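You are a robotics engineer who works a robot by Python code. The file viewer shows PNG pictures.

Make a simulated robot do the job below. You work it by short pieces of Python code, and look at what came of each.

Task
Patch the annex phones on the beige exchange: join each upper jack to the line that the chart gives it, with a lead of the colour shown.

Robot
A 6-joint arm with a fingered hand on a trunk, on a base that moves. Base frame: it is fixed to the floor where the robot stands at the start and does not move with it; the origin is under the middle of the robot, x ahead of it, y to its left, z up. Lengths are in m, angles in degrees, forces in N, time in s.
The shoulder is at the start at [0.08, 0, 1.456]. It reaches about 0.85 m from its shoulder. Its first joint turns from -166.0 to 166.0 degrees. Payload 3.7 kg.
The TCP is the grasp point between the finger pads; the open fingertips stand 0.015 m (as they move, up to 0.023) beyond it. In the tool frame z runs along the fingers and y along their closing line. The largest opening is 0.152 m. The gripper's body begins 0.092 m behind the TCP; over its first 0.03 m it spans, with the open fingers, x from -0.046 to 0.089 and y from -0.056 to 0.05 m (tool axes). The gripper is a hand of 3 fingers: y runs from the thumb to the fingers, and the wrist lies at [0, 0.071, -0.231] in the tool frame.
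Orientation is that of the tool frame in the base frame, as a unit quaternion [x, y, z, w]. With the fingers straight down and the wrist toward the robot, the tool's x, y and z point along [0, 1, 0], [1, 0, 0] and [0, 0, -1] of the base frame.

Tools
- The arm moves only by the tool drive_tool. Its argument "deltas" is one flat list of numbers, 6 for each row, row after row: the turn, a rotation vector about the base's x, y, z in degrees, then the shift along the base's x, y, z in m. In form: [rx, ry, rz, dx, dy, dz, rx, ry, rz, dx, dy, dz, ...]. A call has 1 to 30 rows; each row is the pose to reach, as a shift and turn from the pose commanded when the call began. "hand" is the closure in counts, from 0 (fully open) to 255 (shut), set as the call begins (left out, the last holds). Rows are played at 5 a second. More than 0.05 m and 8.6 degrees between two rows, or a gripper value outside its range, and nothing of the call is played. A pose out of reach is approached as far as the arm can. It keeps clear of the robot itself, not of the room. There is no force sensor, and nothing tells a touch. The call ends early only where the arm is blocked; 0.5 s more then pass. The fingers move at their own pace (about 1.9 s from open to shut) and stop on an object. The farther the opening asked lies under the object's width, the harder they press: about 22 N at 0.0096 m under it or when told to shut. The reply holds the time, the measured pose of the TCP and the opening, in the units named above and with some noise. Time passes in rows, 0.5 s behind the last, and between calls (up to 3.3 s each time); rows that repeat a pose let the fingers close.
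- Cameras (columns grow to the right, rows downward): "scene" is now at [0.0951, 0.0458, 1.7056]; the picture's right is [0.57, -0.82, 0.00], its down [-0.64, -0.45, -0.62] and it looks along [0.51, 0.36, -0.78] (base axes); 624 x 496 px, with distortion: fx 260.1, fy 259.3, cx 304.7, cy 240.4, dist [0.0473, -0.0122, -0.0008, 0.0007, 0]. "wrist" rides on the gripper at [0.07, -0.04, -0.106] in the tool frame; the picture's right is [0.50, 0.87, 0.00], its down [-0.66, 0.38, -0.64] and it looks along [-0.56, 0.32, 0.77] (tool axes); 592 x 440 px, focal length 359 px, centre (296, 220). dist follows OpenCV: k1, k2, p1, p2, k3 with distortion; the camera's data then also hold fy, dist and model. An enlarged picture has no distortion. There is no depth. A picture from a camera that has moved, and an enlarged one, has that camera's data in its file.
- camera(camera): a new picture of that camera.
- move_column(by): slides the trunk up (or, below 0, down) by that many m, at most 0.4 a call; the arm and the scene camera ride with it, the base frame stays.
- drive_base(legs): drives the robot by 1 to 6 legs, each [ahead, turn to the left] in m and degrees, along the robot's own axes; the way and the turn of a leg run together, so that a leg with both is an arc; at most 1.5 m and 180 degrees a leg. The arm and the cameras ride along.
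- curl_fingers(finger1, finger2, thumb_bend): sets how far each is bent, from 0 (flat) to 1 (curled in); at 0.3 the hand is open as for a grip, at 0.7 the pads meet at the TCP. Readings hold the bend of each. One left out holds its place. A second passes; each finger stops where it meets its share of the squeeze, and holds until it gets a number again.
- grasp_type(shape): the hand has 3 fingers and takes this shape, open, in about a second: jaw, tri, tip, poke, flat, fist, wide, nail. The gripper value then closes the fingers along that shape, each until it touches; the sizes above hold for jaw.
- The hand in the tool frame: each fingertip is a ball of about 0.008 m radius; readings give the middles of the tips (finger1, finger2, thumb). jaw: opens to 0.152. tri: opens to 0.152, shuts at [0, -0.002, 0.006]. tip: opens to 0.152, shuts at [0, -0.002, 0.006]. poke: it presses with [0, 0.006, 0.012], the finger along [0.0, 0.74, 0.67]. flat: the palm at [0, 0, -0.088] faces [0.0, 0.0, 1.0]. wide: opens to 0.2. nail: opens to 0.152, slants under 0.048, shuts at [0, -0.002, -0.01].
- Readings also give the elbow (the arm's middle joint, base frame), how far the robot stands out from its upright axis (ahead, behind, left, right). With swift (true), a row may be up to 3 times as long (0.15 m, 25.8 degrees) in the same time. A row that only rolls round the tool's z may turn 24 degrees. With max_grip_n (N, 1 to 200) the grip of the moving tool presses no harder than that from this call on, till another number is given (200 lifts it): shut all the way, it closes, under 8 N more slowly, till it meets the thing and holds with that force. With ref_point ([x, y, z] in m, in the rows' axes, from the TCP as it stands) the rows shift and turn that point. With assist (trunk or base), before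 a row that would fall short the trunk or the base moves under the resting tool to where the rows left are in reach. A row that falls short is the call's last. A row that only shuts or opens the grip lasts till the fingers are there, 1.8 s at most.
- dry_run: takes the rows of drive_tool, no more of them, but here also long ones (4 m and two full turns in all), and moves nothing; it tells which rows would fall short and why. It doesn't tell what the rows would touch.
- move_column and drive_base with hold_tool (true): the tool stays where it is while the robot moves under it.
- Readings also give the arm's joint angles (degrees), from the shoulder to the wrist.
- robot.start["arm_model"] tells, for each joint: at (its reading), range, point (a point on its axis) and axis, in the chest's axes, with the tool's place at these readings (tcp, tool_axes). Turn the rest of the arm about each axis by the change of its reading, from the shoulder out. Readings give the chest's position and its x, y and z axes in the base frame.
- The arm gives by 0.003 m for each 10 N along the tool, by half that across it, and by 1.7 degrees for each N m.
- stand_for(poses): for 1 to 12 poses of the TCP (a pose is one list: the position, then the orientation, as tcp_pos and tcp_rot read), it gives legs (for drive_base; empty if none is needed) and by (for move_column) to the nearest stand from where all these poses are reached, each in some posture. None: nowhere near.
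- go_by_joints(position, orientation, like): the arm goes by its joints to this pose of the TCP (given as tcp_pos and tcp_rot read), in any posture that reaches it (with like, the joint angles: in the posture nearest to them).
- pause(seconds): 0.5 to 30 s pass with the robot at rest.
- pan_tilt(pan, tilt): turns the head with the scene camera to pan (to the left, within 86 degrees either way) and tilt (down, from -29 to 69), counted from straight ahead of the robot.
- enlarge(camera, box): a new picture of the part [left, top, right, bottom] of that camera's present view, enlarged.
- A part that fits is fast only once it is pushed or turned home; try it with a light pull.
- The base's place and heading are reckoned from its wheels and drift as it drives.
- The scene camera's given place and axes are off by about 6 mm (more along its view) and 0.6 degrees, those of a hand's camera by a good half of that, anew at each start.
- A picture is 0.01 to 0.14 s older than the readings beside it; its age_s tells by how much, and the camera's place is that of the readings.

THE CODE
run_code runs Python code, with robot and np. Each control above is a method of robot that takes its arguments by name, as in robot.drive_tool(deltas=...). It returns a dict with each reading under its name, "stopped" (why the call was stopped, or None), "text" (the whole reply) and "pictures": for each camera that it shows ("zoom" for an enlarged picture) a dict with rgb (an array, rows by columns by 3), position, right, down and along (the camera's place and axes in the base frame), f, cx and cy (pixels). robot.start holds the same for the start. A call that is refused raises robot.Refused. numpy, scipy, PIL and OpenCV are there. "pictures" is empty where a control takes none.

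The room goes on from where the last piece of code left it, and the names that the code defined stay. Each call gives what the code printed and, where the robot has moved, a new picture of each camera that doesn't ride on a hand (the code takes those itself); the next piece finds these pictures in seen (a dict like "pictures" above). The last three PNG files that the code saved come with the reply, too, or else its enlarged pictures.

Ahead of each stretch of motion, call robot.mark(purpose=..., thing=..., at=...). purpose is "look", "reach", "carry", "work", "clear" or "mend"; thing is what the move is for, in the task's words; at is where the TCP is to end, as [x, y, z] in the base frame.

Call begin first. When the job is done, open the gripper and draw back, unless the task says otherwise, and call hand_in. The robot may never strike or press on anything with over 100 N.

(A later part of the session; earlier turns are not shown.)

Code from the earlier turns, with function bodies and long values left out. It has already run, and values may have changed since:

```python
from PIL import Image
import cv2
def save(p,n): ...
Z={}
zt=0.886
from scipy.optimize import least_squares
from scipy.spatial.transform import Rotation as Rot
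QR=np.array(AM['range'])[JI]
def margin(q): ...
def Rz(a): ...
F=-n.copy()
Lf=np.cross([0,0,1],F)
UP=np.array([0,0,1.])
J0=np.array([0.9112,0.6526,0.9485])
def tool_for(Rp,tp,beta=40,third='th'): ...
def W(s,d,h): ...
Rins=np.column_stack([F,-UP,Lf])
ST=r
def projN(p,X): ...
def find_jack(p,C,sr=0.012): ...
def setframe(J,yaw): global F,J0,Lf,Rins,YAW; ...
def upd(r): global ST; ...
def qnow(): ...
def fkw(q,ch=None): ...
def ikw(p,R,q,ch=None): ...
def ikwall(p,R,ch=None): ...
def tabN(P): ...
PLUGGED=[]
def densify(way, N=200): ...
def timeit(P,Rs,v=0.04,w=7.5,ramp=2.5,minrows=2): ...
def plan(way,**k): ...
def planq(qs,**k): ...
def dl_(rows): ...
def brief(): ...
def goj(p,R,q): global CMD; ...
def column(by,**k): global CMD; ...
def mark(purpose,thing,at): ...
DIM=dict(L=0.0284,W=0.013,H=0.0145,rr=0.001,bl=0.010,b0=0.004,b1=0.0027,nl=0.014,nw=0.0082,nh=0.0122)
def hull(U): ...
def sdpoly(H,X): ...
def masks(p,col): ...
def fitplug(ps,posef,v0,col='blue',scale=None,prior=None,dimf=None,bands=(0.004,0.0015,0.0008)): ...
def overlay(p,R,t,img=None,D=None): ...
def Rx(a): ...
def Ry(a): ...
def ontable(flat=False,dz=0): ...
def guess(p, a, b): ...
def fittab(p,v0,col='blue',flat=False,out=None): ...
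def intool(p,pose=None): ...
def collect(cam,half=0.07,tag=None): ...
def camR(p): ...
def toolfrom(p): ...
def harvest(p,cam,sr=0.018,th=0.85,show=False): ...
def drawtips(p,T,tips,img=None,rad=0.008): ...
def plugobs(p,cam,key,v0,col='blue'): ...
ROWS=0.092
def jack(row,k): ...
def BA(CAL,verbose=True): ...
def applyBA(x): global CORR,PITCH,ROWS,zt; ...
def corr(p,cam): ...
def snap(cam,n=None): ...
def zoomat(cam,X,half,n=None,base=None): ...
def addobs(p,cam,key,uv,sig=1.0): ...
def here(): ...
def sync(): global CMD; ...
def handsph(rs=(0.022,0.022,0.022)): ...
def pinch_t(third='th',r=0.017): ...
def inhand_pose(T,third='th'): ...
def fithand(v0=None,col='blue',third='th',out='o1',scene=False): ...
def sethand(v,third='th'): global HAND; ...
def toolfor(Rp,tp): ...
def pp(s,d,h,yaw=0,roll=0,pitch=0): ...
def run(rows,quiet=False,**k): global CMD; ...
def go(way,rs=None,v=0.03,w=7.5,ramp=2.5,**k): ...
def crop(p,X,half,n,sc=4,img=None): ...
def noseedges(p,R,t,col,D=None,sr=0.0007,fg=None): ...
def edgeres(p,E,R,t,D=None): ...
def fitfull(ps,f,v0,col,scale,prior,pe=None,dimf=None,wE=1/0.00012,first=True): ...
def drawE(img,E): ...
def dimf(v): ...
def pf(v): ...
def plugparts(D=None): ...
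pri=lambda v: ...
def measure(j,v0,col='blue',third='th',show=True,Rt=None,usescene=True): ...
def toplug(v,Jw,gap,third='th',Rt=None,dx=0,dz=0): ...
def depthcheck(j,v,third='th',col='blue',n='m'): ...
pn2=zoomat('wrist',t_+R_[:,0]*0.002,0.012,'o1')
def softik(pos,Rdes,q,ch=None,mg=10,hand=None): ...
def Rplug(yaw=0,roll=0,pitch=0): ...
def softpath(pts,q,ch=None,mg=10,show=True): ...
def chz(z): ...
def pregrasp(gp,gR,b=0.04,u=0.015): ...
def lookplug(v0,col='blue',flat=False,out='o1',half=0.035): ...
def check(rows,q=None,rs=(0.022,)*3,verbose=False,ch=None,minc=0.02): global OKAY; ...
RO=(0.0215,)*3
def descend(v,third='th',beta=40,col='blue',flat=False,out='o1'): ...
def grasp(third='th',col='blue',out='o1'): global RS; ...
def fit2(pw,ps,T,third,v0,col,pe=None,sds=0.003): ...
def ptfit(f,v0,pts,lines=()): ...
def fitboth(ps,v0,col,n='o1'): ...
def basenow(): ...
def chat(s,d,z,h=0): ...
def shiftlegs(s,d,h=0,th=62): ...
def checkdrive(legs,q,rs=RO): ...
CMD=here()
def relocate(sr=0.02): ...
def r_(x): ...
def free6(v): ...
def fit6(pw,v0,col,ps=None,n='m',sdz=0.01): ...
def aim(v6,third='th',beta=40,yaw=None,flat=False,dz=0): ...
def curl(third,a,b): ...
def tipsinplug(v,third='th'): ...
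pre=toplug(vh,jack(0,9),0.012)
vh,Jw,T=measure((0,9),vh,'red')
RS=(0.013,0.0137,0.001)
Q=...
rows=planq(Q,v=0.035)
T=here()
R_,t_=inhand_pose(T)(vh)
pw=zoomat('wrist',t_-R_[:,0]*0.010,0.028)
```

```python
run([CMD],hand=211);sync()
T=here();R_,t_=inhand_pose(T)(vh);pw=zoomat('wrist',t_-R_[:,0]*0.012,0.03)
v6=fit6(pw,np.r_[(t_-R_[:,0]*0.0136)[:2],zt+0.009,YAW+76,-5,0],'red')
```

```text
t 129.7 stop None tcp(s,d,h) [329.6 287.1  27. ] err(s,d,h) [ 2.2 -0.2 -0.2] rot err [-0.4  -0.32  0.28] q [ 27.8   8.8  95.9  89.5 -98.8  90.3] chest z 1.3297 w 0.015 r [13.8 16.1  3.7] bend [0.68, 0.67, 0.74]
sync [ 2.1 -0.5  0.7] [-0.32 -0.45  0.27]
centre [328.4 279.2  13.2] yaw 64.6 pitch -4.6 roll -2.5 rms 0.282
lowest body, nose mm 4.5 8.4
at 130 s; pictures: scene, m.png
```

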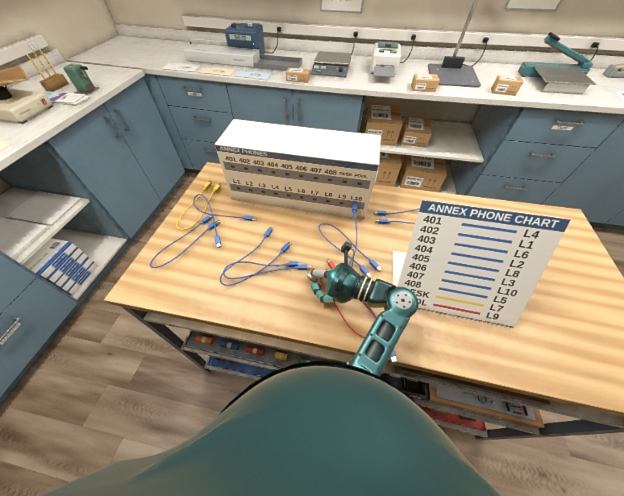

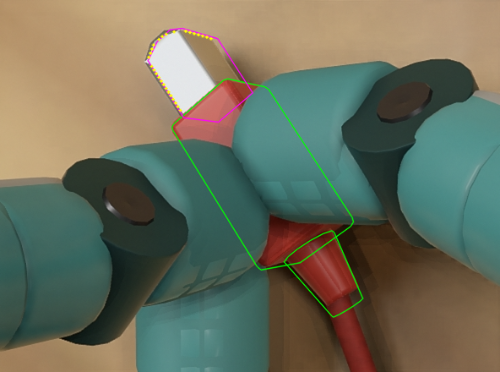

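```python
pw=zoomat('wrist',v6[:3],0.03);v6=fit6(pw,np.r_[v6[:2],zt+0.009,v6[3],-3,0],'red');snap('wrist','w');
```

```text
centre [327.4 278.2  11.9] yaw 58.1 pitch -9.0 roll -0.2 rms 0.183
lowest body, nose mm 2.5 8.4
at 130 s; pictures: m.png, w.png
```

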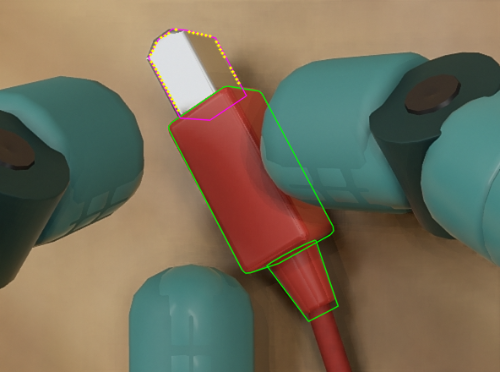

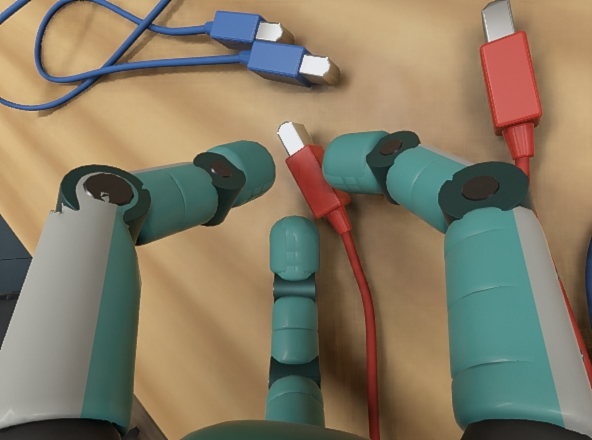

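```python
PINCH_P=np.array([-0.0218,0,0.0028])
gp,gR=aim(v6,'th',39,yaw=YAW+59,dz=0.0008)
print(((tabN(gp)-tabN(CMD[0]))*1000).round(1))
go([(gp,gR)],rs=RO,v=0.005,w=5,ramp=1.5)
pw=zoomat('wrist',v6[:3],0.03);v6=fit6(pw,np.r_[v6[:2],zt+0.009,v6[3],-5,0],'red')
def tipsfree(v6):
    T=here();R_,t_=free6(v6);print('tips',[(R_.T@(T[0]+T[1]@x-t_)*1000).round(1).tolist() for x in np.array(ST['fingertips'])])
tipsfree(v6)
```

```text
[ 4.1 -4.7 -6.4]
OK [] rows 6 ikerr 0.0000 margin 17 (0, 4) maxstep 3 q_end [ 29.   4.  98.  90. -84. 102.] {'table': (0.0, 'tip', 4)}
t 131.7 stop None tcp(s,d,h) [332.2 284.1  21.8] err(s,d,h) [-1.4  2.   0.3] rot err [ 0.48  0.11 -0.15] q [ 28.5   3.4  98.6  90.2 -84.  102.2] chest z 1.3297 w 0.0257 r [22.9 22.2 20.8] bend [0.63, 0.63, 0.63]
centre [327.7 278.2  11.4] yaw 57.9 pitch -11.0 roll 0.5 rms 0.156
lowest body, nose mm 1.6 8.3
tips [[-22.0, -17.5, 0.2], [-21.6, 21.9, 0.1], [2.1, 3.3, 21.1]]
at 132 s; pictures: scene, m.png
```

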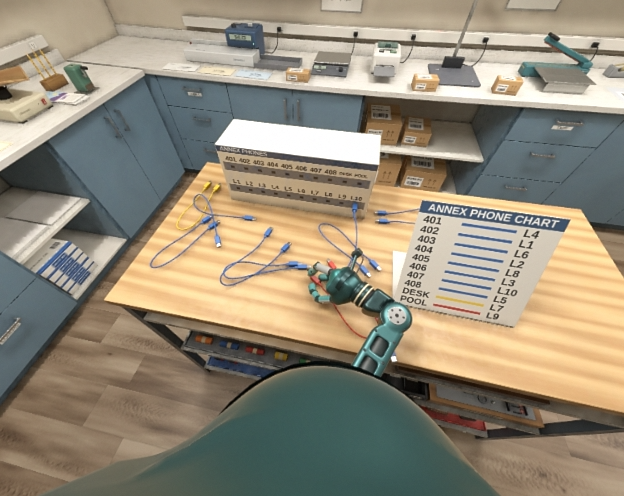

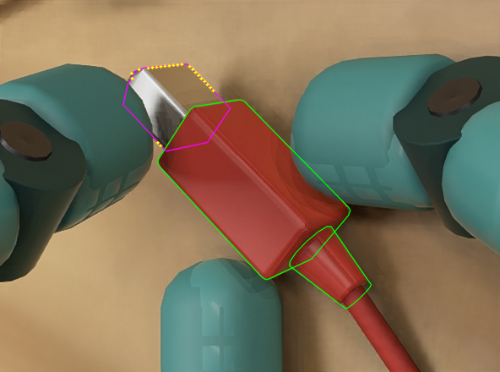

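```python
curl('th',0.8,0.712)
vh,ph=fithand(np.array([0,0,0.001,0,0,0.]),'red');tipsinplug(vh)
```

```text
t 133.0 stop None tcp(s,d,h) [332.  283.9  21.8] err(s,d,h) [-1.6  1.9  0.3] rot err [ 0.36  0.03 -0.21] q [ 28.5   3.4  98.6  90.2 -84.1 102.2] chest z 1.3297 w 0.0012 r [14.5 13.3  4.2] bend [0.68, 0.69, 0.72]
[[0.0123, 0.0077, 0.0043], [-0.0108, 0.0077, 0.0028], [0.0002, -0.0042, 0.003]]
in hand: shift mm [-4.5 -0.8  1.4] pitch,yaw,roll [ 6.2 -1.8  0.6] rms 0.188
tips in plug frame [[-17.9, -11.5, 3.2], [-19.8, 11.6, 3.8], [-12.7, 0.9, 13.7]]
at 133 s; pictures: scene, o1.png
```

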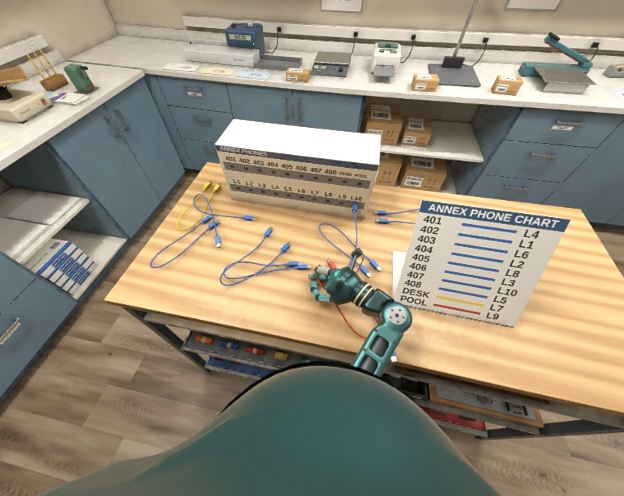

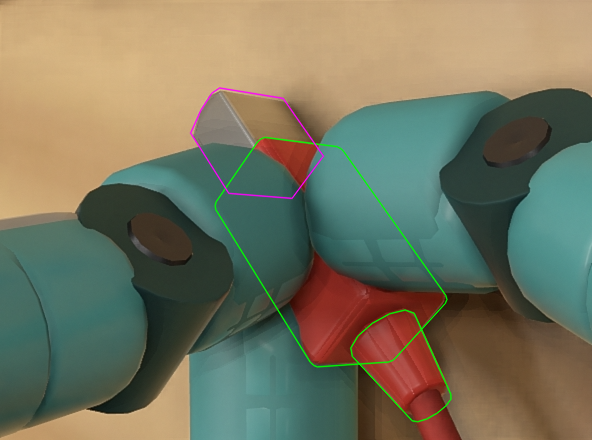

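```python
RS=(0.0135,0.0135,0.006);sethand(vh)
pre=toplug(vh,jack(0,9),0.008);qe=[q for q in ikwall(*pre) if q[4]>0][0]
Q=softpath([(0.32,0.265,0.055,55,0),(0.335,0.21,0.115,38,38),(0.355,0.13,0.12,20,72)],qnow(),mg=4,show=False)
rows=planq(Q+[qe],v=0.033);check(rows,rs=RS);assert OKAY
mark('carry','red lead, plug to L9',pre[0])
run(rows);print(ST['fingertips']);sync()
vh,Jw,T=measure((0,9),vh,'red');tipsinplug(vh)
```

```text
OK [] rows 20 ikerr 0.0000 margin 25 (8, 2) maxstep 12 q_end [-11.  24.  59.  59.   9.  31.] {'table': (0.01, 'tip', 0), 'exch': (0.021, 'tip', 19), 'plugs': (0.033, 'tip', 19)}
t 137.8 stop None tcp(s,d,h) [352.8  38.9  62.2] err(s,d,h) [-2.3  0.1 -0.6] rot err [ 0.2  -0.09  0.1 ] q [-10.9  24.5  58.7  56.4   9.2  34. ] chest z 1.3297 w 0.0046 r [14.5 13.3  7.9] bend [0.68, 0.69, 0.7]
[[0.0123, 0.0077, 0.0043], [-0.0108, 0.0077, 0.0028], [-0.0003, -0.0079, 0.0061]]
sync [-3.7  0.4 -0.9] [ 0.3  -0.08  0.23]
inhand [-2.8  0.4 -0.5] [ 1.5 -3.4  2.3] rms 0.21 nE [19, 8] off {'wrist': [-1.2, 1.8], 'scene': [0.0, 0.1]}
tip-jack (right,gap,up) [-3.4  6.4 -3.2] rot(roll,pitch,yaw) [ 2.2 -4.9 -1.6]
tips in plug frame [[-19.1, -12.7, 5.5], [-21.6, 10.3, 5.5], [-8.8, 1.0, 16.1]]
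at 138 s; pictures: scene, m.png
```

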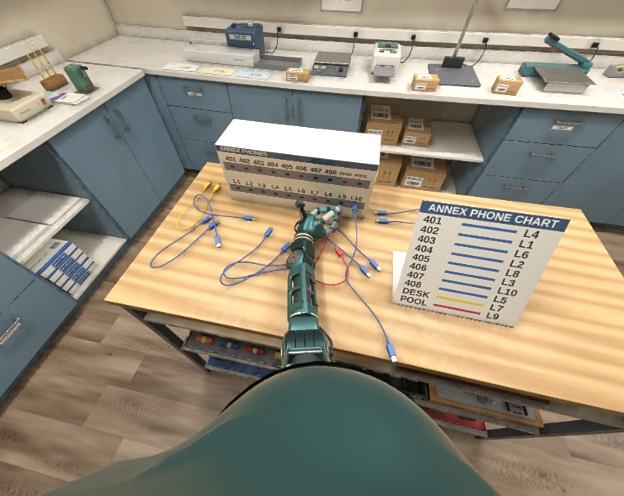

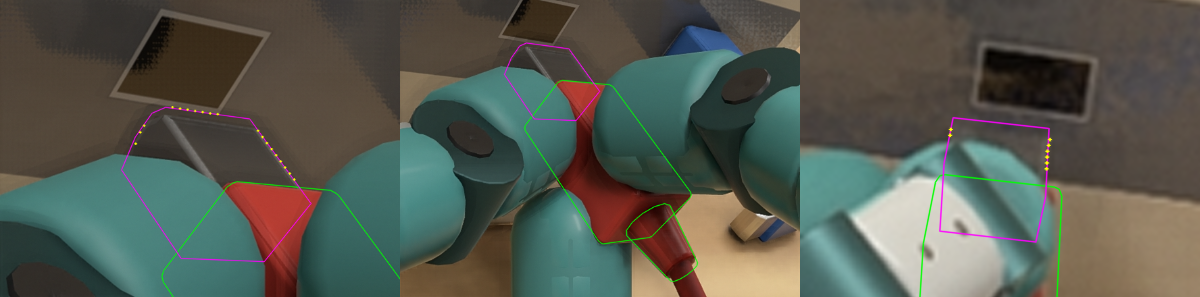

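```python
s4=open('lib4.py').read();i=s4.index('def noseedges(');j=s4.index('def edgeres(')
sn=s4[i:j].replace(";k=g.argmax()",";g=g*(1-p['rim'][np.clip(X[1:-1,2,1].round().astype(int),0,H-1),np.clip(X[1:-1,2,0].round().astype(int),0,Wd-1)]) if 'rim' in p else g;k=g.argmax()").replace('g[k]>0.035','g[k]>0.022').replace('g[k]/0.15','g[k]/0.08')
exec(sn)
def addrim(p,J):
    m=np.zeros(p['rgb'].shape[:2],'u1');P=lambda a,b:(projN(p,np.array([J+x*a*Lf+y*b*UP for x,y in ((1,1),(1,-1),(-1,-1),(-1,1))]))*16).astype(np.int32)
    cv2.fillPoly(m,[P(0.0073,0.0055)],1,8,4);cv2.fillPoly(m,[P(0.0058,0.0039)],0,8,4);p['rim']=m;return p
def stretch(p):
    q=dict(p);q['rgb']=(255*np.clip(p['rgb']/255*1.9,0,1)**0.9).astype('u1');return q
def gridoff(p_,j,sr=0.005):
    L=[]
    X,sc=find_jack(p_,jack(*j),sr)
    if sc>0.87: return X-jack(*j)
    for r_ in (0,1):
        for k in range(max(1,j[1]-2),min(10,j[1]+1)+1):
            if (r_,k) in PLUGGED or (r_,k)==tuple(j) or (jack(r_,k)-p_['position'])@p_['along']<0.03: continue
            X,sc=find_jack(p_,jack(r_,k),sr)
            if sc>0.8: L.append(X-jack(r_,k))
    return np.median(L,0) if L else None
def measure(j,v0,col='blue',third='th',Rt=None,usescene=True,first=True,y0=0.0):
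    global MP
    T=here();f=inhand_pose(T,third);R_,t_=f(v0);Rt=Rins if Rt is None else Rt
    pw=zoomat('wrist',t_-R_[:,0]*0.010,0.026);pn=zoomat('wrist',t_+R_[:,0]*0.012,0.014)
    psn=zoomat('scene',jack(*j)-F*0.01,0.03);pj=zoomat('wrist',jack(*j)+Lf*0.02,0.045)
    off={'wrist':gridoff(pj,j),'scene':gridoff(psn,j)};ow=off['wrist'] if off['wrist'] is not None else np.zeros(3);Jw=jack(*j)+ow
    pe=[addrim(pn,Jw)];ps_=dict(psn)
    if off['scene'] is not None: ps_['position']=psn['position']-off['scene']+ow
    pc=addrim(crop(ps_,t_+R_[:,0]*0.012,50,None,4),Jw)
    if usescene and off['scene'] is not None: pe.append(pc)
    v,e,Es=fitfull([pw],f,v0,col,[1e-3]*3+[2]*3,lambda v:np.array([(v[1]-y0)/0.0005,v[4]/2.5,v[5]/3])*2,pe=pe,first=first)
    R_,t_=f(v);tip=t_+R_[:,0]*DIM['nl'];MP=dict(pn=pn,pw=pw,pc=pc,f=f,Jw=Jw)
    print('inhand',(v[:3]*1000).round(1),v[3:].round(1),'rms %.2f'%e,'nE',[len(E) for E in Es],'off',{k:None if o is None else (np.array([-o@Lf,o[2]])*1000).round(1).tolist() for k,o in off.items()})
    print('tip-jack (right,gap,up)',((tabN(tip)-tabN(Jw))*1000).round(1),'rot(F,up,left)',(np.array([F,UP,Lf])@Rot.from_matrix(R_@Rt.T).as_rotvec(degrees=True)).round(1))
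    def ov(p,E=None):
        im=stretch(p)['rgb'].copy()
        for x,c in zip(plugparts()[:3],((0,255,0),(0,255,0),(255,0,255))):
            for u_ in (lambda H:np.concatenate([np.linspace(a,b,max(2,int(np.linalg.norm(a-b)/9))) for a,b in zip(H,np.roll(H,-1,0))]))(hull(projN(p,t_+x@R_.T))): cv2.circle(im,tuple((u_*16).astype(int).tolist()),14,c,-1,cv2.LINE_AA,4)
        return im
    Image.fromarray(np.hstack([cv2.resize(ov(pn),(400,297),interpolation=cv2.INTER_AREA),cv2.resize(ov(pw),(400,297),interpolation=cv2.INTER_AREA),ov(pc)[:297]])).save('m.png')
    return v,Jw,T
vh,Jw,T=measure((0,9),np.array([-0.0035,0,0,2,0,0]),'red')
```

```text
inhand [-3.4 -0.6  1.2] [ 5.4 -0.6  0. ] rms 0.21 nE [24, 16] off {'wrist': [-1.3, 1.8], 'scene': [0.0, 0.1]}
tip-jack (right,gap,up) [-2.8  7.2 -3.7] rot(F,up,left) [-0.2  0.9  1.1]
at 138 s; pictures: m.png
```

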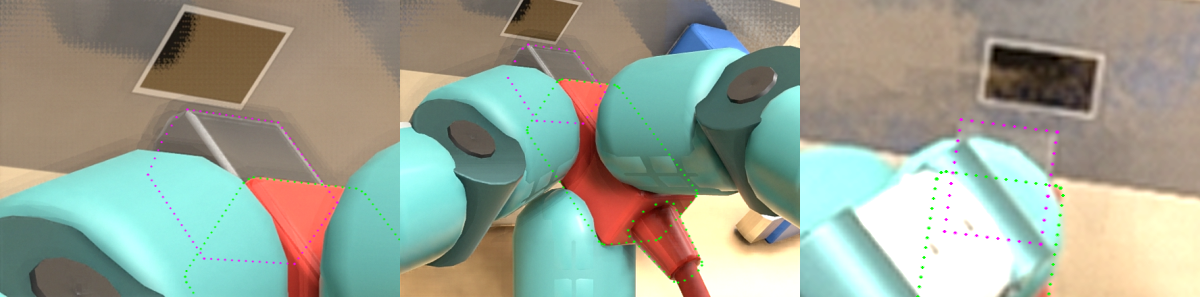

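```python
mark('work','red plug into L9',toplug(vh,Jw,-0.0133)[0])
go([toplug(vh,Jw,0.0025)],v=0.005,w=2,ramp=1.5)
sync();vh,Jw,T=measure((0,9),vh,'red',first=False)
```

```text
OK [] rows 3 ikerr 0.0000 margin 44 (2, 4) maxstep 4 q_end [-11.  26.  56.  50.  11.  41.] {'table': (0.011, 'fing', 0), 'exch': (0.017, 'tip', 2), 'plugs': (0.034, 'tip', 1)}
t 138.8 stop None tcp(s,d,h) [354.3  33.3  64.6] err(s,d,h) [ 0.6 -1.  -0.4] rot err [ 0.06 -0.11 -0.03] q [-10.9  26.1  55.8  47.8  11.5  42.8] chest z 1.3297 w 0.0046 r [14.5 13.3  7.9] bend [0.68, 0.69, 0.7]
sync [ 1.7 -0.8 -0.5] [ 0.   -0.19  0.06]
inhand [-3.4 -0.5  1.2] [ 4.9 -0.8  0.3] rms 0.21 nE [13, 7] off {'wrist': [0.0, 1.4], 'scene': [0.0, 0.1]}
tip-jack (right,gap,up) [0.1 1.7 0.2] rot(F,up,left) [ 0.2  0.6 -0.5]
at 139 s; pictures: scene, m.png
```

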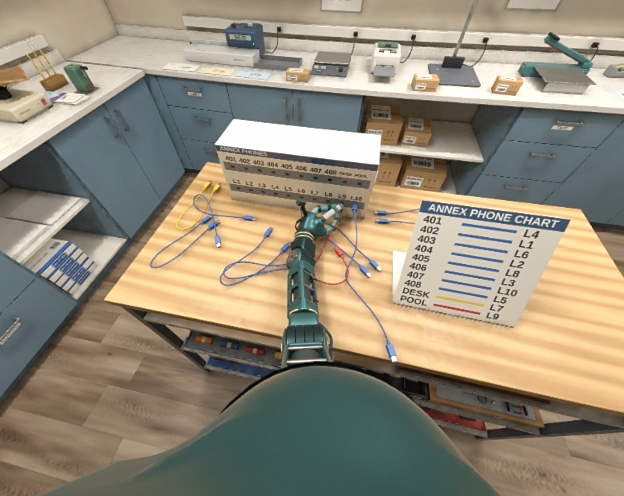

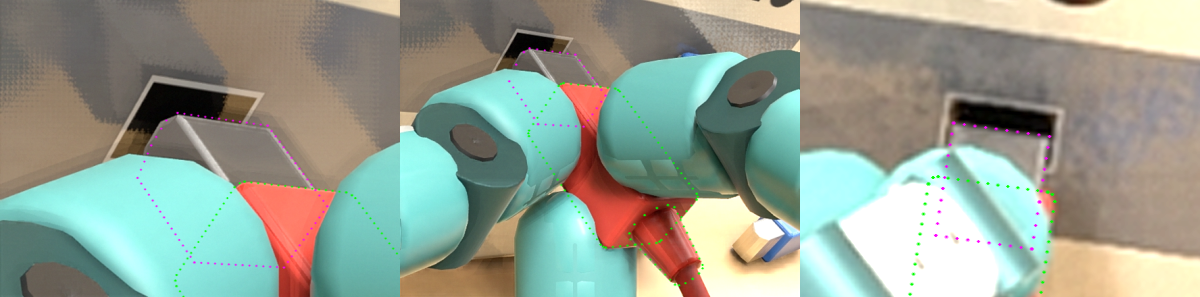

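```python
def seatview(v,third='th',n='m'):
    T=here();R_,t_=inhand_pose(T,third)(v)
    pn=stretch(zoomat('wrist',t_-R_[:,0]*0.002,0.013));pw=zoomat('wrist',t_-R_[:,0]*0.012,0.026);ps=stretch(crop(zoomat('scene',t_,0.03),t_-F*0.004,55,None,3.6))
    Image.fromarray(np.hstack([cv2.resize(pn['rgb'],(400,297),interpolation=cv2.INTER_AREA),cv2.resize(overlay(stretch(pw),R_,t_),(400,297),interpolation=cv2.INTER_AREA),ps['rgb'][:297]])).save(n+'.png')
    print('body front (if unslipped) depth %.1f'%(tabN(t_)[1]*1000),'lag',((tabN(T[0])-tabN(CMD[0]))*1000).round(1),'tips',ST['fingertips'])
def press(v,Jw,over=0.0065,third='th',Rt=None):
    rows=plan([toplug(v,Jw,-0.0133-over,third,Rt)],v=0.0045,w=2,ramp=1.5);check(rows,rs=RS)
    run(rows);seatview(v,third)
press(vh,Jw)
```

```text
OK [] rows 7 ikerr 0.0000 margin 41 (6, 4) maxstep 2 q_end [-11.  32.  46.  37.  14.  54.] {'table': (0.012, 'fing', 0), 'exch': (-0.005, 'tip', 6), 'plugs': (0.032, 'tip', 0)}
t 140.6 stop None tcp(s,d,h) [353.2  15.6  65.1] err(s,d,h) [-1.8  3.7  0.6] rot err [0.12 0.03 0.13] q [-10.6  31.   47.5  39.8  13.6  51.1] chest z 1.3283 w 0.0028 r [13.  13.3  7.2] bend [0.69, 0.69, 0.71]
body front (if unslipped) depth -4.1 lag [-1.3  2.4  0.4] tips [[0.0112, 0.0066, 0.0034], [-0.0108, 0.0077, 0.0028], [-0.0001, -0.0072, 0.0051]]
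at 141 s; pictures: scene, m.png
```

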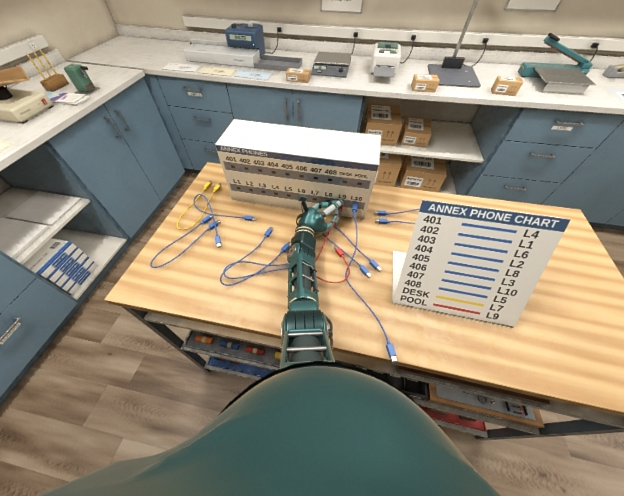

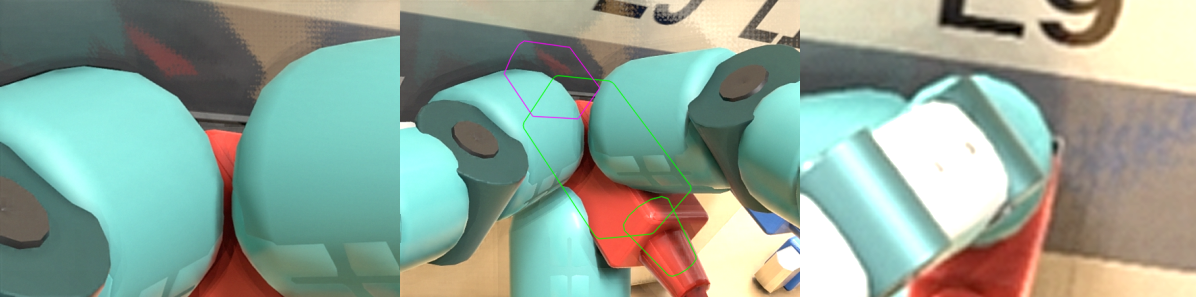

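```python
def hold(n=1,**k): return run([CMD]*n,quiet=True,**k)
def opento(hand=213,d=np.zeros(3)):
    run([(CMD[0]+d,CMD[1])]*2,hand=hand,quiet=True)
    for i in range(3):
        if np.linalg.norm(np.array(ST['fingertips'])[:,:2],axis=1).min()>0.0165: break
        hold(1)
    brief()
def squeeze():
    run([CMD]*7,hand=255,quiet=True);brief();print(ST['fingertips'])
mark('mend','red plug short of home in L9',CMD[0])
opento(213,-F*0.004)
T=here();pw=zoomat('wrist',jack(0,9)-F*0.016,0.026)
v6=fit6(pw,np.r_[jack(0,9)-F*0.016,YAW,0,-90],'red',sdz=0.003)
tipsfree(v6)
```

```text
t 142.2 stop None tcp(s,d,h) [358.2  19.8  65.7] err(s,d,h) [3.2 3.9 1.2] rot err [ 0.16 -0.15 -0.26] q [-10.4  30.   49.1  41.1  13.3  49.7] chest z 1.3292 w 0.0293 r [21.5 21.7 18. ] bend [0.63, 0.63, 0.62]
centre [367.1  17.8  65.7] yaw 1.9 pitch -1.1 roll -89.0 rms 0.164
lowest body, nose mm 59.1 62.0
tips [[-16.6, -18.5, -3.6], [-18.5, 18.6, -5.2], [-1.9, 1.3, 20.0]]
at 142 s; pictures: scene, m.png
```

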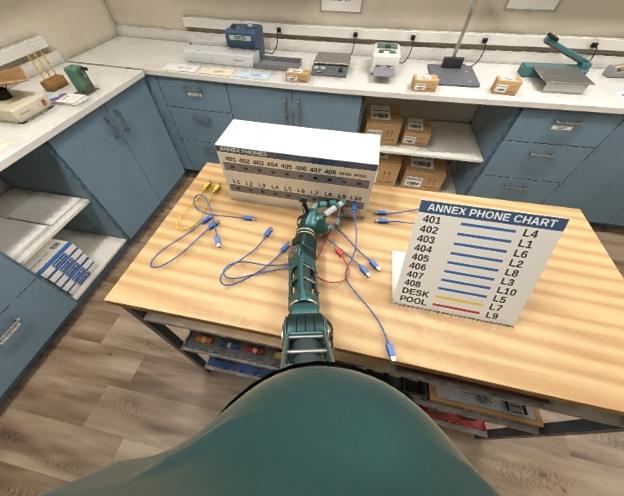

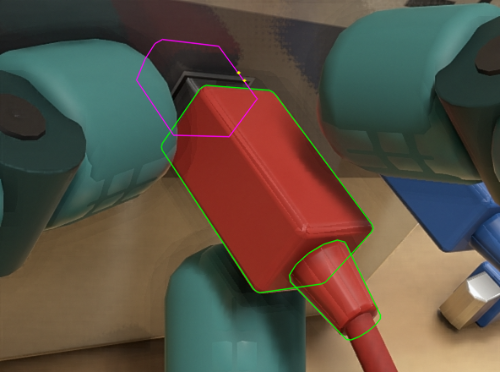

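```python
PINCH_P=np.array([-0.0225,0,0.0028])
tp=free6(v6)[1];gp,gR=tool_for(Rins,tp,35,'th');print(((tabN(gp)-tabN(CMD[0]))*1000).round(1))
rows=plan([(gp,gR)],v=0.005,w=2,ramp=1);run(rows,hand=218)
pw=zoomat('wrist',jack(0,9)-F*0.016,0.026);v6=fit6(pw,v6,'red',sdz=0.003);tipsfree(v6)
squeeze()
vh,ph=fithand(np.array([-0.001,0,0,5,0,0.]),'red');tipsinplug(vh)
```

```text
[-1.6 10.8  1.4]
t 143.5 stop None tcp(s,d,h) [354.2  26.9  66.5] err(s,d,h) [0.8 0.2 0.6] rot err [-0.01  0.33 -0.35] q [-11.2  28.   52.7  47.3  13.1  43.6] chest z 1.329 w 0.0214 r [20.7 19.7 19. ] bend [0.64, 0.64, 0.65]
centre [367.   17.8  65. ] yaw -0.1 pitch -0.7 roll -89.6 rms 0.249
lowest body, nose mm 58.5 61.2
tips [[-23.8, -18.9, 0.8], [-23.3, 16.2, 0.5], [-8.2, -0.2, 25.3]]
t 146.4 stop None tcp(s,d,h) [353.9  27.2  66.6] err(s,d,h) [0.5 0.5 0.7] rot err [-0.1   0.27 -0.25] q [-11.2  28.1  52.7  47.1  13.1  43.8] chest z 1.329 w 0.0064 r [11.8 13.1  2.8] bend [0.68, 0.67, 0.73]
[[0.0102, 0.0059, 0.0062], [-0.0113, 0.0067, 0.0065], [0.0004, -0.0028, 0.0028]]
in hand: shift mm [ 0.6  1.5 -0.3] pitch,yaw,roll [ 4.7 -1.2  1. ] rms 0.247
tips in plug frame [[-21.2, -11.6, 5.3], [-21.9, 9.9, 4.1], [-19.2, -1.6, 14.2]]
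at 146 s; pictures: scene, m.png, o1.png
```

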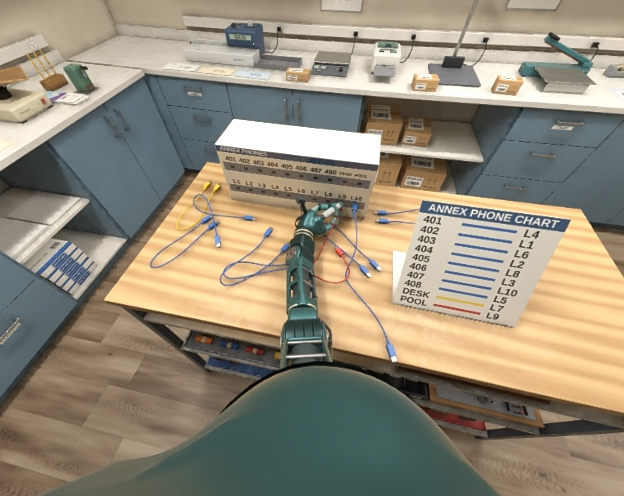

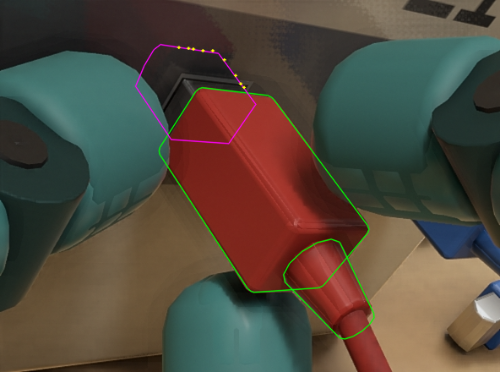

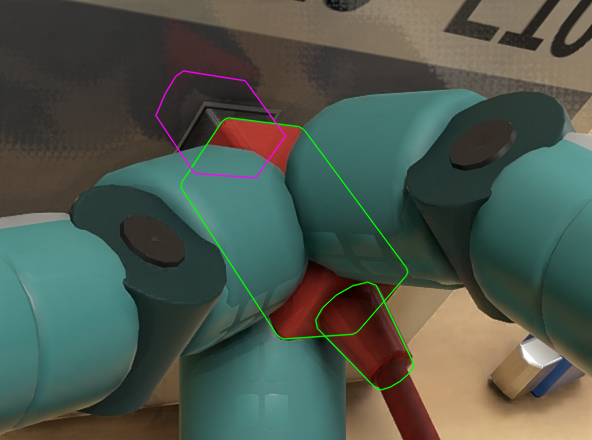

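```python
RS=(0.012,0.013,0.002);P0=CMD
mark('work','red plug into L9',CMD[0]+F*0.004)
run(plan([(P0[0]+F*0.011,P0[1])],v=0.004,ramp=1.5));seatview(vh)
```

```text
t 147.9 stop None tcp(s,d,h) [353.2  21.5  66.7] err(s,d,h) [-0.2  5.8  0.8] rot err [ 0.12  0.14 -0.51] q [-11.   30.5  47.9  40.7  14.8  50.4] chest z 1.3292 w 0.006 r [12.8 13.1  2.6] bend [0.68, 0.67, 0.73]
body front (if unslipped) depth -1.9 lag [-0.8  5.5  1.5] tips [[0.0113, 0.006, 0.0051], [-0.0113, 0.0067, 0.0065], [0.0014, -0.0022, 0.003]]
at 148 s; pictures: scene, m.png
```

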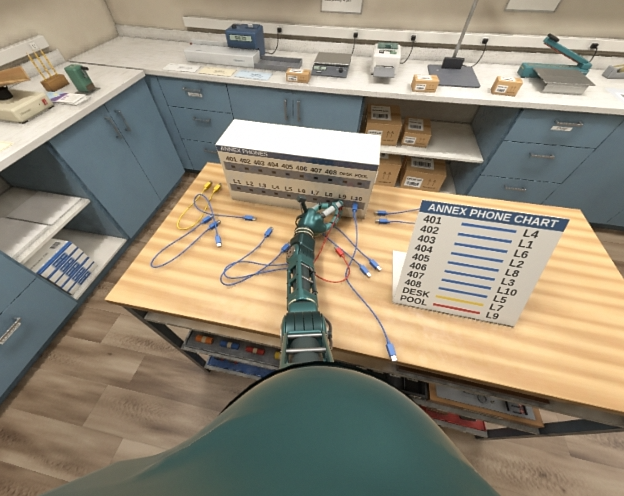

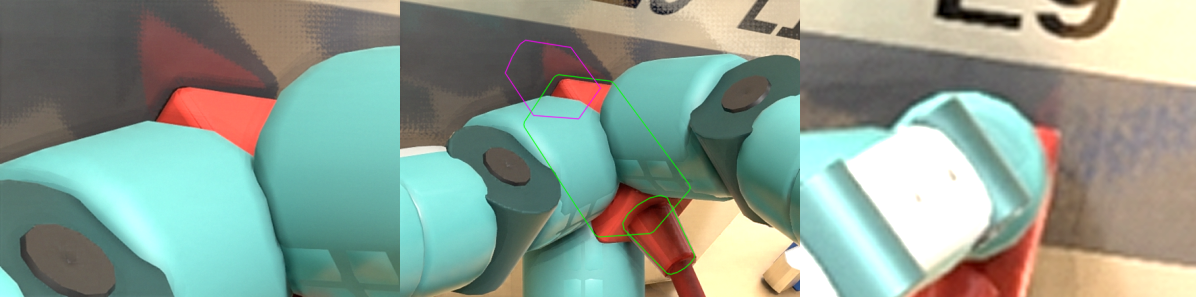

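```python
run(plan([(CMD[0]-F*0.010,CMD[1])],v=0.005,ramp=1));seatview(vh)
```

```text
t 149.2 stop None tcp(s,d,h) [354.2  23.7  66.2] err(s,d,h) [ 0.8 -2.   0.3] rot err [ 0.17  0.38 -0.17] q [-11.   28.5  52.2  45.9  12.9  45.1] chest z 1.3286 w 0.0064 r [12.  13.1  3.3] bend [0.68, 0.67, 0.73]
body front (if unslipped) depth -0.9 lag [ 1.1 -3.4  0.1] tips [[0.0105, 0.0058, 0.0063], [-0.0113, 0.0067, 0.0065], [-0.0001, -0.0033, 0.0027]]
at 149 s; pictures: scene, m.png
```

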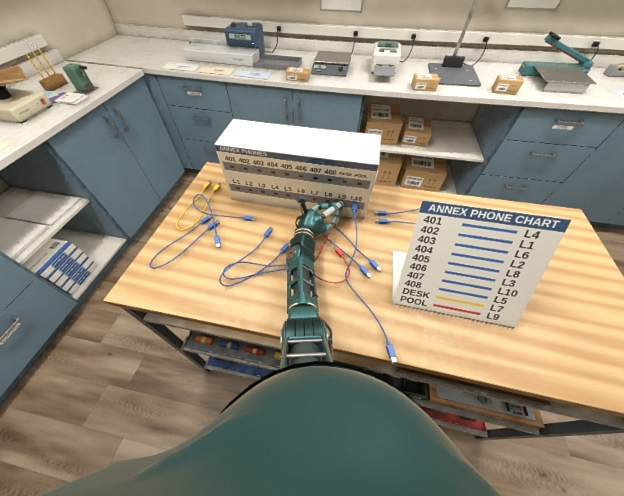

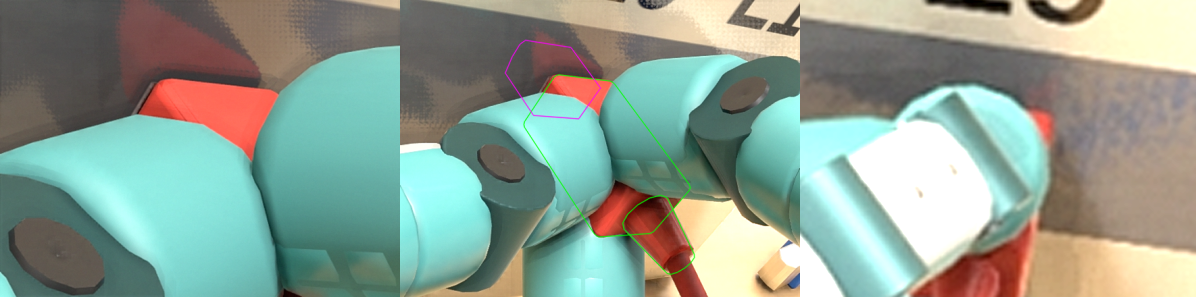

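```python
T=here();R_,t_=inhand_pose(T)(vh);p=stretch(zoomat('wrist',t_+Lf*0.004+UP*0.004,0.008));save(p,'o1.png');save(stretch(pn2),'o2.png');print(p['f'],pn2['f'])
```

```text
2503.2 2510.1
at 149 s; pictures: o1.png, o2.png
```

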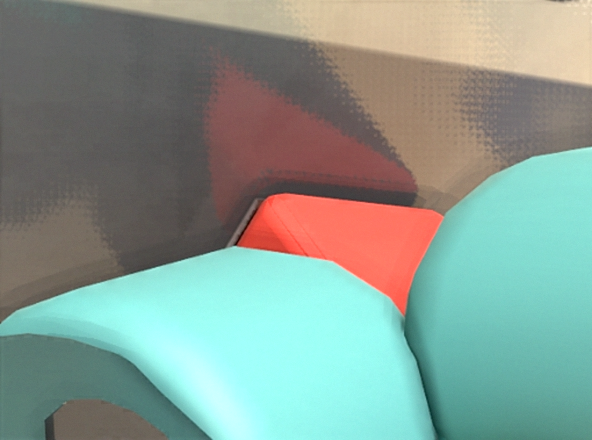

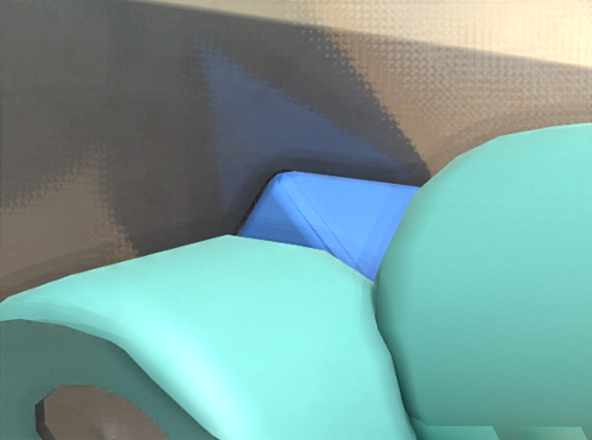

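```python
P1=CMD
run(plan([(P1[0]+F*0.011,P1[1])],v=0.005,ramp=1))
T=here();R_,t_=inhand_pose(T)(vh);a=stretch(zoomat('wrist',t_+Lf*0.004+UP*0.004,0.008));print(((tabN(T[0])-tabN(CMD[0]))*1000).round(1))
run(plan([(P1[0]+F*0.002,P1[1])],v=0.005,ramp=1))
T=here();R_,t_=inhand_pose(T)(vh);b=stretch(zoomat('wrist',t_+Lf*0.004+UP*0.004,0.008));print(((tabN(T[0])-tabN(CMD[0]))*1000).round(1))
Image.fromarray(np.hstack([a['rgb'][80:330,130:500],b['rgb'][80:330,130:500]])).save('m.png')
```

```text
t 150.5 stop None tcp(s,d,h) [353.6  21.3  66.4] err(s,d,h) [0.2 6.6 0.5] rot err [ 0.04  0.16 -0.43] q [-11.   30.5  47.9  40.9  14.7  50.2] chest z 1.3284 w 0.0064 r [11.5 13.3  3.3] bend [0.69, 0.67, 0.73]
[-1.7  6.5 -0.3]
t 151.8 stop None tcp(s,d,h) [353.6  22.2  66.6] err(s,d,h) [ 0.2 -1.5  0.7] rot err [ 0.07  0.32 -0.27] q [-11.1  28.9  51.5  45.2  13.2  45.7] chest z 1.3299 w 0.0052 r [11.5 13.6  3.4] bend [0.68, 0.67, 0.71]
[-0.9 -0.2  0.8]
at 152 s; pictures: scene, m.png
```

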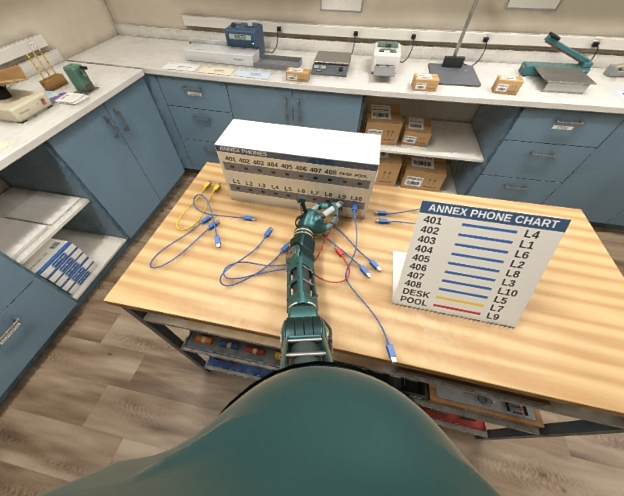

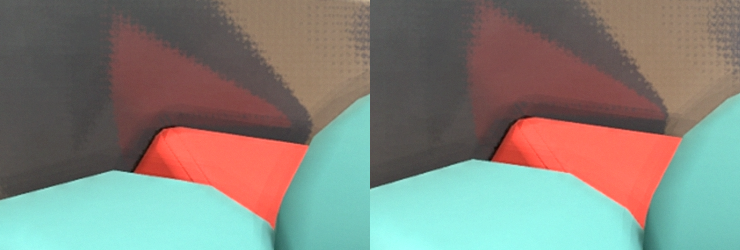

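```python
def release(j,third='th',up=0.07,left=0.05,back=0.075):
    mark('clear','plug in jack %s%d'%('LU'[j[0]],j[1]),CMD[0]-F*back+Lf*left+UP*up)
    curl(third,0.64,0.69);PLUGGED.append(j)
    z=CMD[1][:,2].copy()
    go([(CMD[0]-z*0.03,CMD[1]),(CMD[0]-F*back+Lf*left+UP*up,CMD[1])],rs=tuple(np.linalg.norm(np.array(ST['fingertips'])[:,:2],axis=1)),v=0.03)
release((0,9),up=0.09,left=0.07)
snap('wrist','w');zoomat('scene',W(0.36,0.2,0.0),0.18,'o2');
```

```text
t 152.9 stop None tcp(s,d,h) [354.4  24.1  66.5] err(s,d,h) [1.  0.4 0.6] rot err [-0.02  0.26 -0.33] q [-11.2  28.7  51.5  45.6  13.5  45.3] chest z 1.3285 w 0.0116 r [20.  21.1 10.5] bend [0.64, 0.64, 0.69]
[[0.0175, 0.0096, 0.0066], [-0.0182, 0.0106, 0.0066], [0.0002, -0.0105, 0.0061]]
OK [] rows 8 ikerr 0.0000 margin 28 (7, 4) maxstep 21 q_end [-23.  18.  88. 126.  27. -39.] {'table': (0.01, 'fing', 0), 'exch': (0.008, 'tip', 0), 'plugs': (0.001, 'tip', 0)}
t 155.0 stop None tcp(s,d,h) [284.7  96.9 156.6] err(s,d,h) [ 1.3 -1.8  0.7] rot err [-0.01  0.33 -0.35] q [-23.3  18.5  88.2 126.3  27.3 -39.4] chest z 1.3285 w 0.011 r [20.  20.2 10.5] bend [0.64, 0.64, 0.69]
at 155 s; pictures: scene, w.png, o2.png
```

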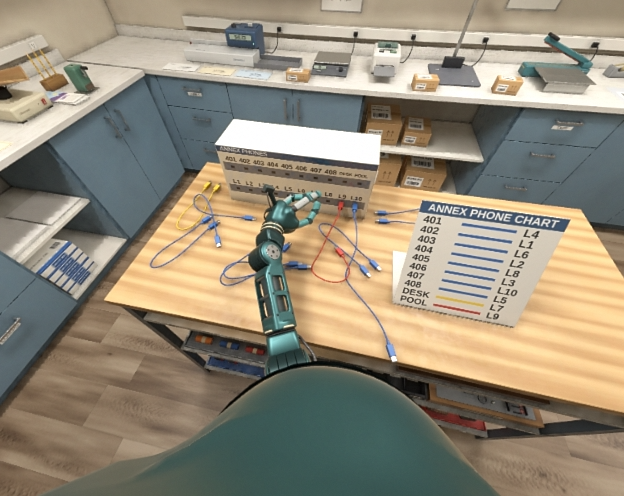

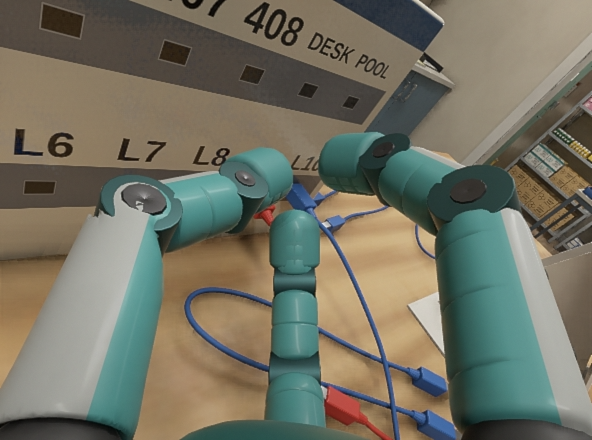

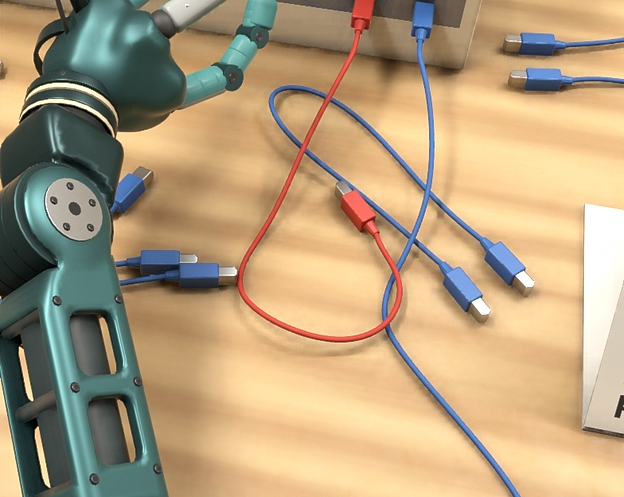

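```python
po=Z['o2'];g=guess(po,(375,232),(340,184));ps=zoomat('scene',np.r_[g[:2],zt+0.008],0.03,'o1');pw=zoomat('wrist',np.r_[g[:2],zt+0.008],0.035,'o3')
v6=fit6(ps,np.r_[g[:2],zt+0.009,g[2],0,0],'red',sdz=0.002,n='m')
```

```text
centre [387.3 165.7   9.2] yaw 41.5 pitch -0.6 roll 0.4 rms 0.178
lowest body, nose mm 1.6 3.6
at 155 s; pictures: o1.png, o3.png, m.png
```

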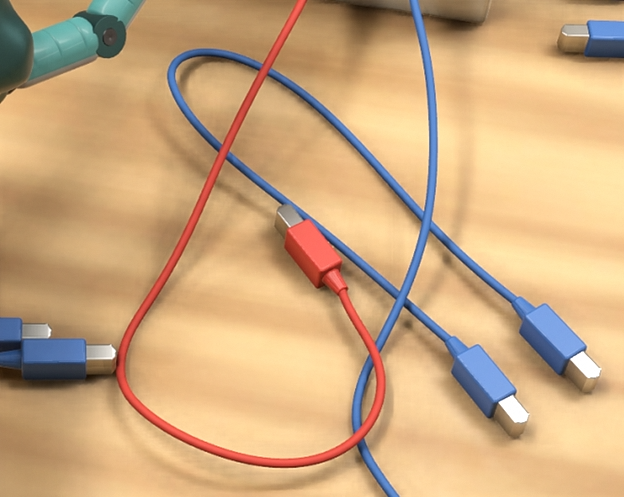

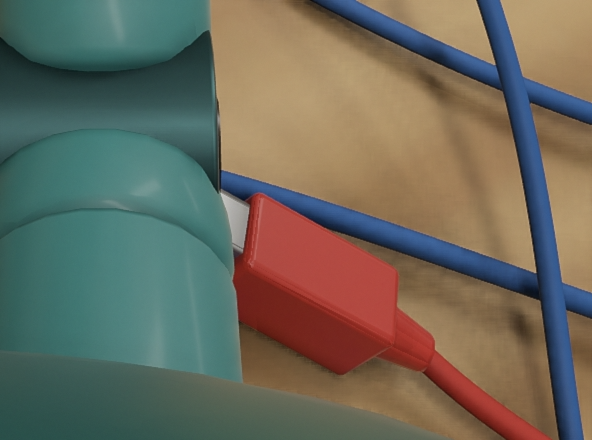

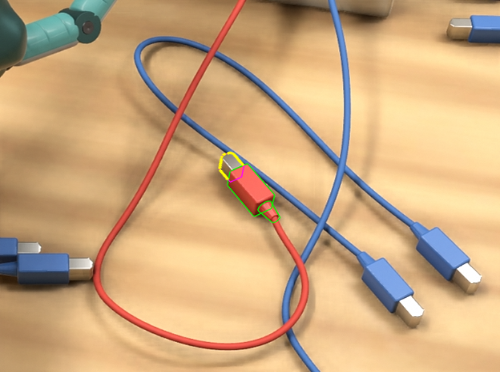

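```python
PINCH_P=np.array([-0.0215,0,0.0028])
def qfor(pose,br=None,near=None,ch=None):
    S=[q for q in ikwall(*pose,ch) if margin(q)>0 and (br is None or np.sign(q[4])==br)]
    S+=[]
    near=qnow() if near is None else near
    return min(S,key=lambda q:np.abs(q-near).sum())
def approach(pose,br=None,via=(),minc=0.05,hand=211,v=0.04,exe=True):
    qe=qfor(pose,br);q0=ikw(*CMD,qnow())[0];Q=[]
    # joint blend, each knot lifted so the hand keeps its height
    for t in (0.25,0.5,0.75):
        q=q0+(qe-q0)*t;p,R,_=fkw(q);pl=CMD[0]+(pose[0]-CMD[0])*t+UP*via*np.sin(np.pi*t) if via else CMD[0]+(pose[0]-CMD[0])*t
        def res(x): return np.r_[(fkw(x)[0]-pl)*1000,(x-q)*np.array([.2,.2,.2,1,1,1])]
        Q.append(least_squares(res,np.clip(q,QR[:,0]+3,QR[:,1]-3),bounds=(QR[:,0]+2,QR[:,1]-2)).x)
    rows=planq(Q+[qe],v=v);check(rows,rs=RO,minc=minc)
    if exe: assert OKAY;run(rows,hand=hand);sync()
    return rows
gp,gR=aim(v6,'th',42,dz=0.0008);mark('reach','red lead, plug for POOL',gp)
approach(pregrasp(gp,gR,0.035,0.012),-1,via=0.03)
pw=zoomat('wrist',v6[:3],0.035);v6=fit6(pw,v6,'red',sdz=0.002)
```

```text
OK [] rows 18 ikerr 0.0000 margin 29 (0, 4) maxstep 12 q_end [ 30.  14.  96.  80. -70. 111.] {'table': (0.036, 'tip', 17), 'exch': (0.074, 'tip', 0), 'chart': (0.038, 'palm', 17)}
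t 159.2 stop None tcp(s,d,h) [410.7 189.7  58. ] err(s,d,h) [ 1.8 -0.4  1.2] rot err [0.15 0.39 0.26] q [ 29.7  13.9  95.7  80.3 -70.5 112.1] chest z 1.3282 w 0.0263 r [22.  21.1 21.5] bend [0.63, 0.63, 0.63]
sync [-0.4  0.5  1.1] [0.22 0.39 0.22]
centre [388.6 165.5  10.1] yaw 41.1 pitch -0.9 roll 0.3 rms 0.177
lowest body, nose mm 2.3 4.5
at 159 s; pictures: scene, m.png
```

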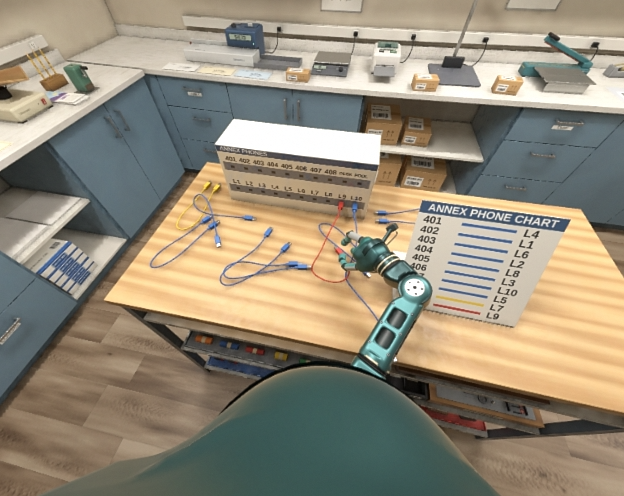

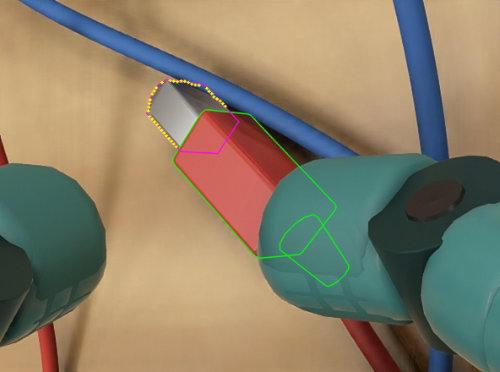

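```python
zt=0.9015;hj=J0[2]-zt;hU=hj+ROWS
def down(v6,third='th',beta=42,col='blue',yaw=None,dz=0,sdz=0.002):
    gp,gR=aim(v6,third,beta,yaw,dz=dz);fw=Rz(v6[3])[:,0]
    go([(gp+UP*0.012-fw*0.006,gR),(gp,gR)],rs=RO,v=0.015,ramp=2)
    pw=zoomat('wrist',v6[:3],0.032);v=fit6(pw,v6,col,sdz=sdz);tipsfree(v);return v
v6=down(v6,col='red');snap('wrist','w');
```

```text
OK [] rows 5 ikerr 0.0000 margin 45 (0, 4) maxstep 3 q_end [ 26.  14.  87.  82. -65. 104.] {'table': (-0.0, 'tip', 4), 'chart': (0.037, 'flange', 4)}
t 160.5 stop None tcp(s,d,h) [394.4 171.5  22. ] err(s,d,h) [1.4 1.1 1.4] rot err [-0.17 -0.33  0.21] q [ 26.4  14.4  87.1  82.5 -65.5 103.2] chest z 1.3283 w 0.0263 r [21.5 21.1 21.5] bend [0.63, 0.63, 0.63]
centre [387.4 163.    7. ] yaw 39.8 pitch -1.3 roll -0.1 rms 0.186
lowest body, nose mm -0.8 1.5
tips [[-26.0, -19.5, 2.9], [-25.8, 17.5, 3.4], [-3.9, -0.7, 26.5]]
at 161 s; pictures: scene, m.png, w.png
```

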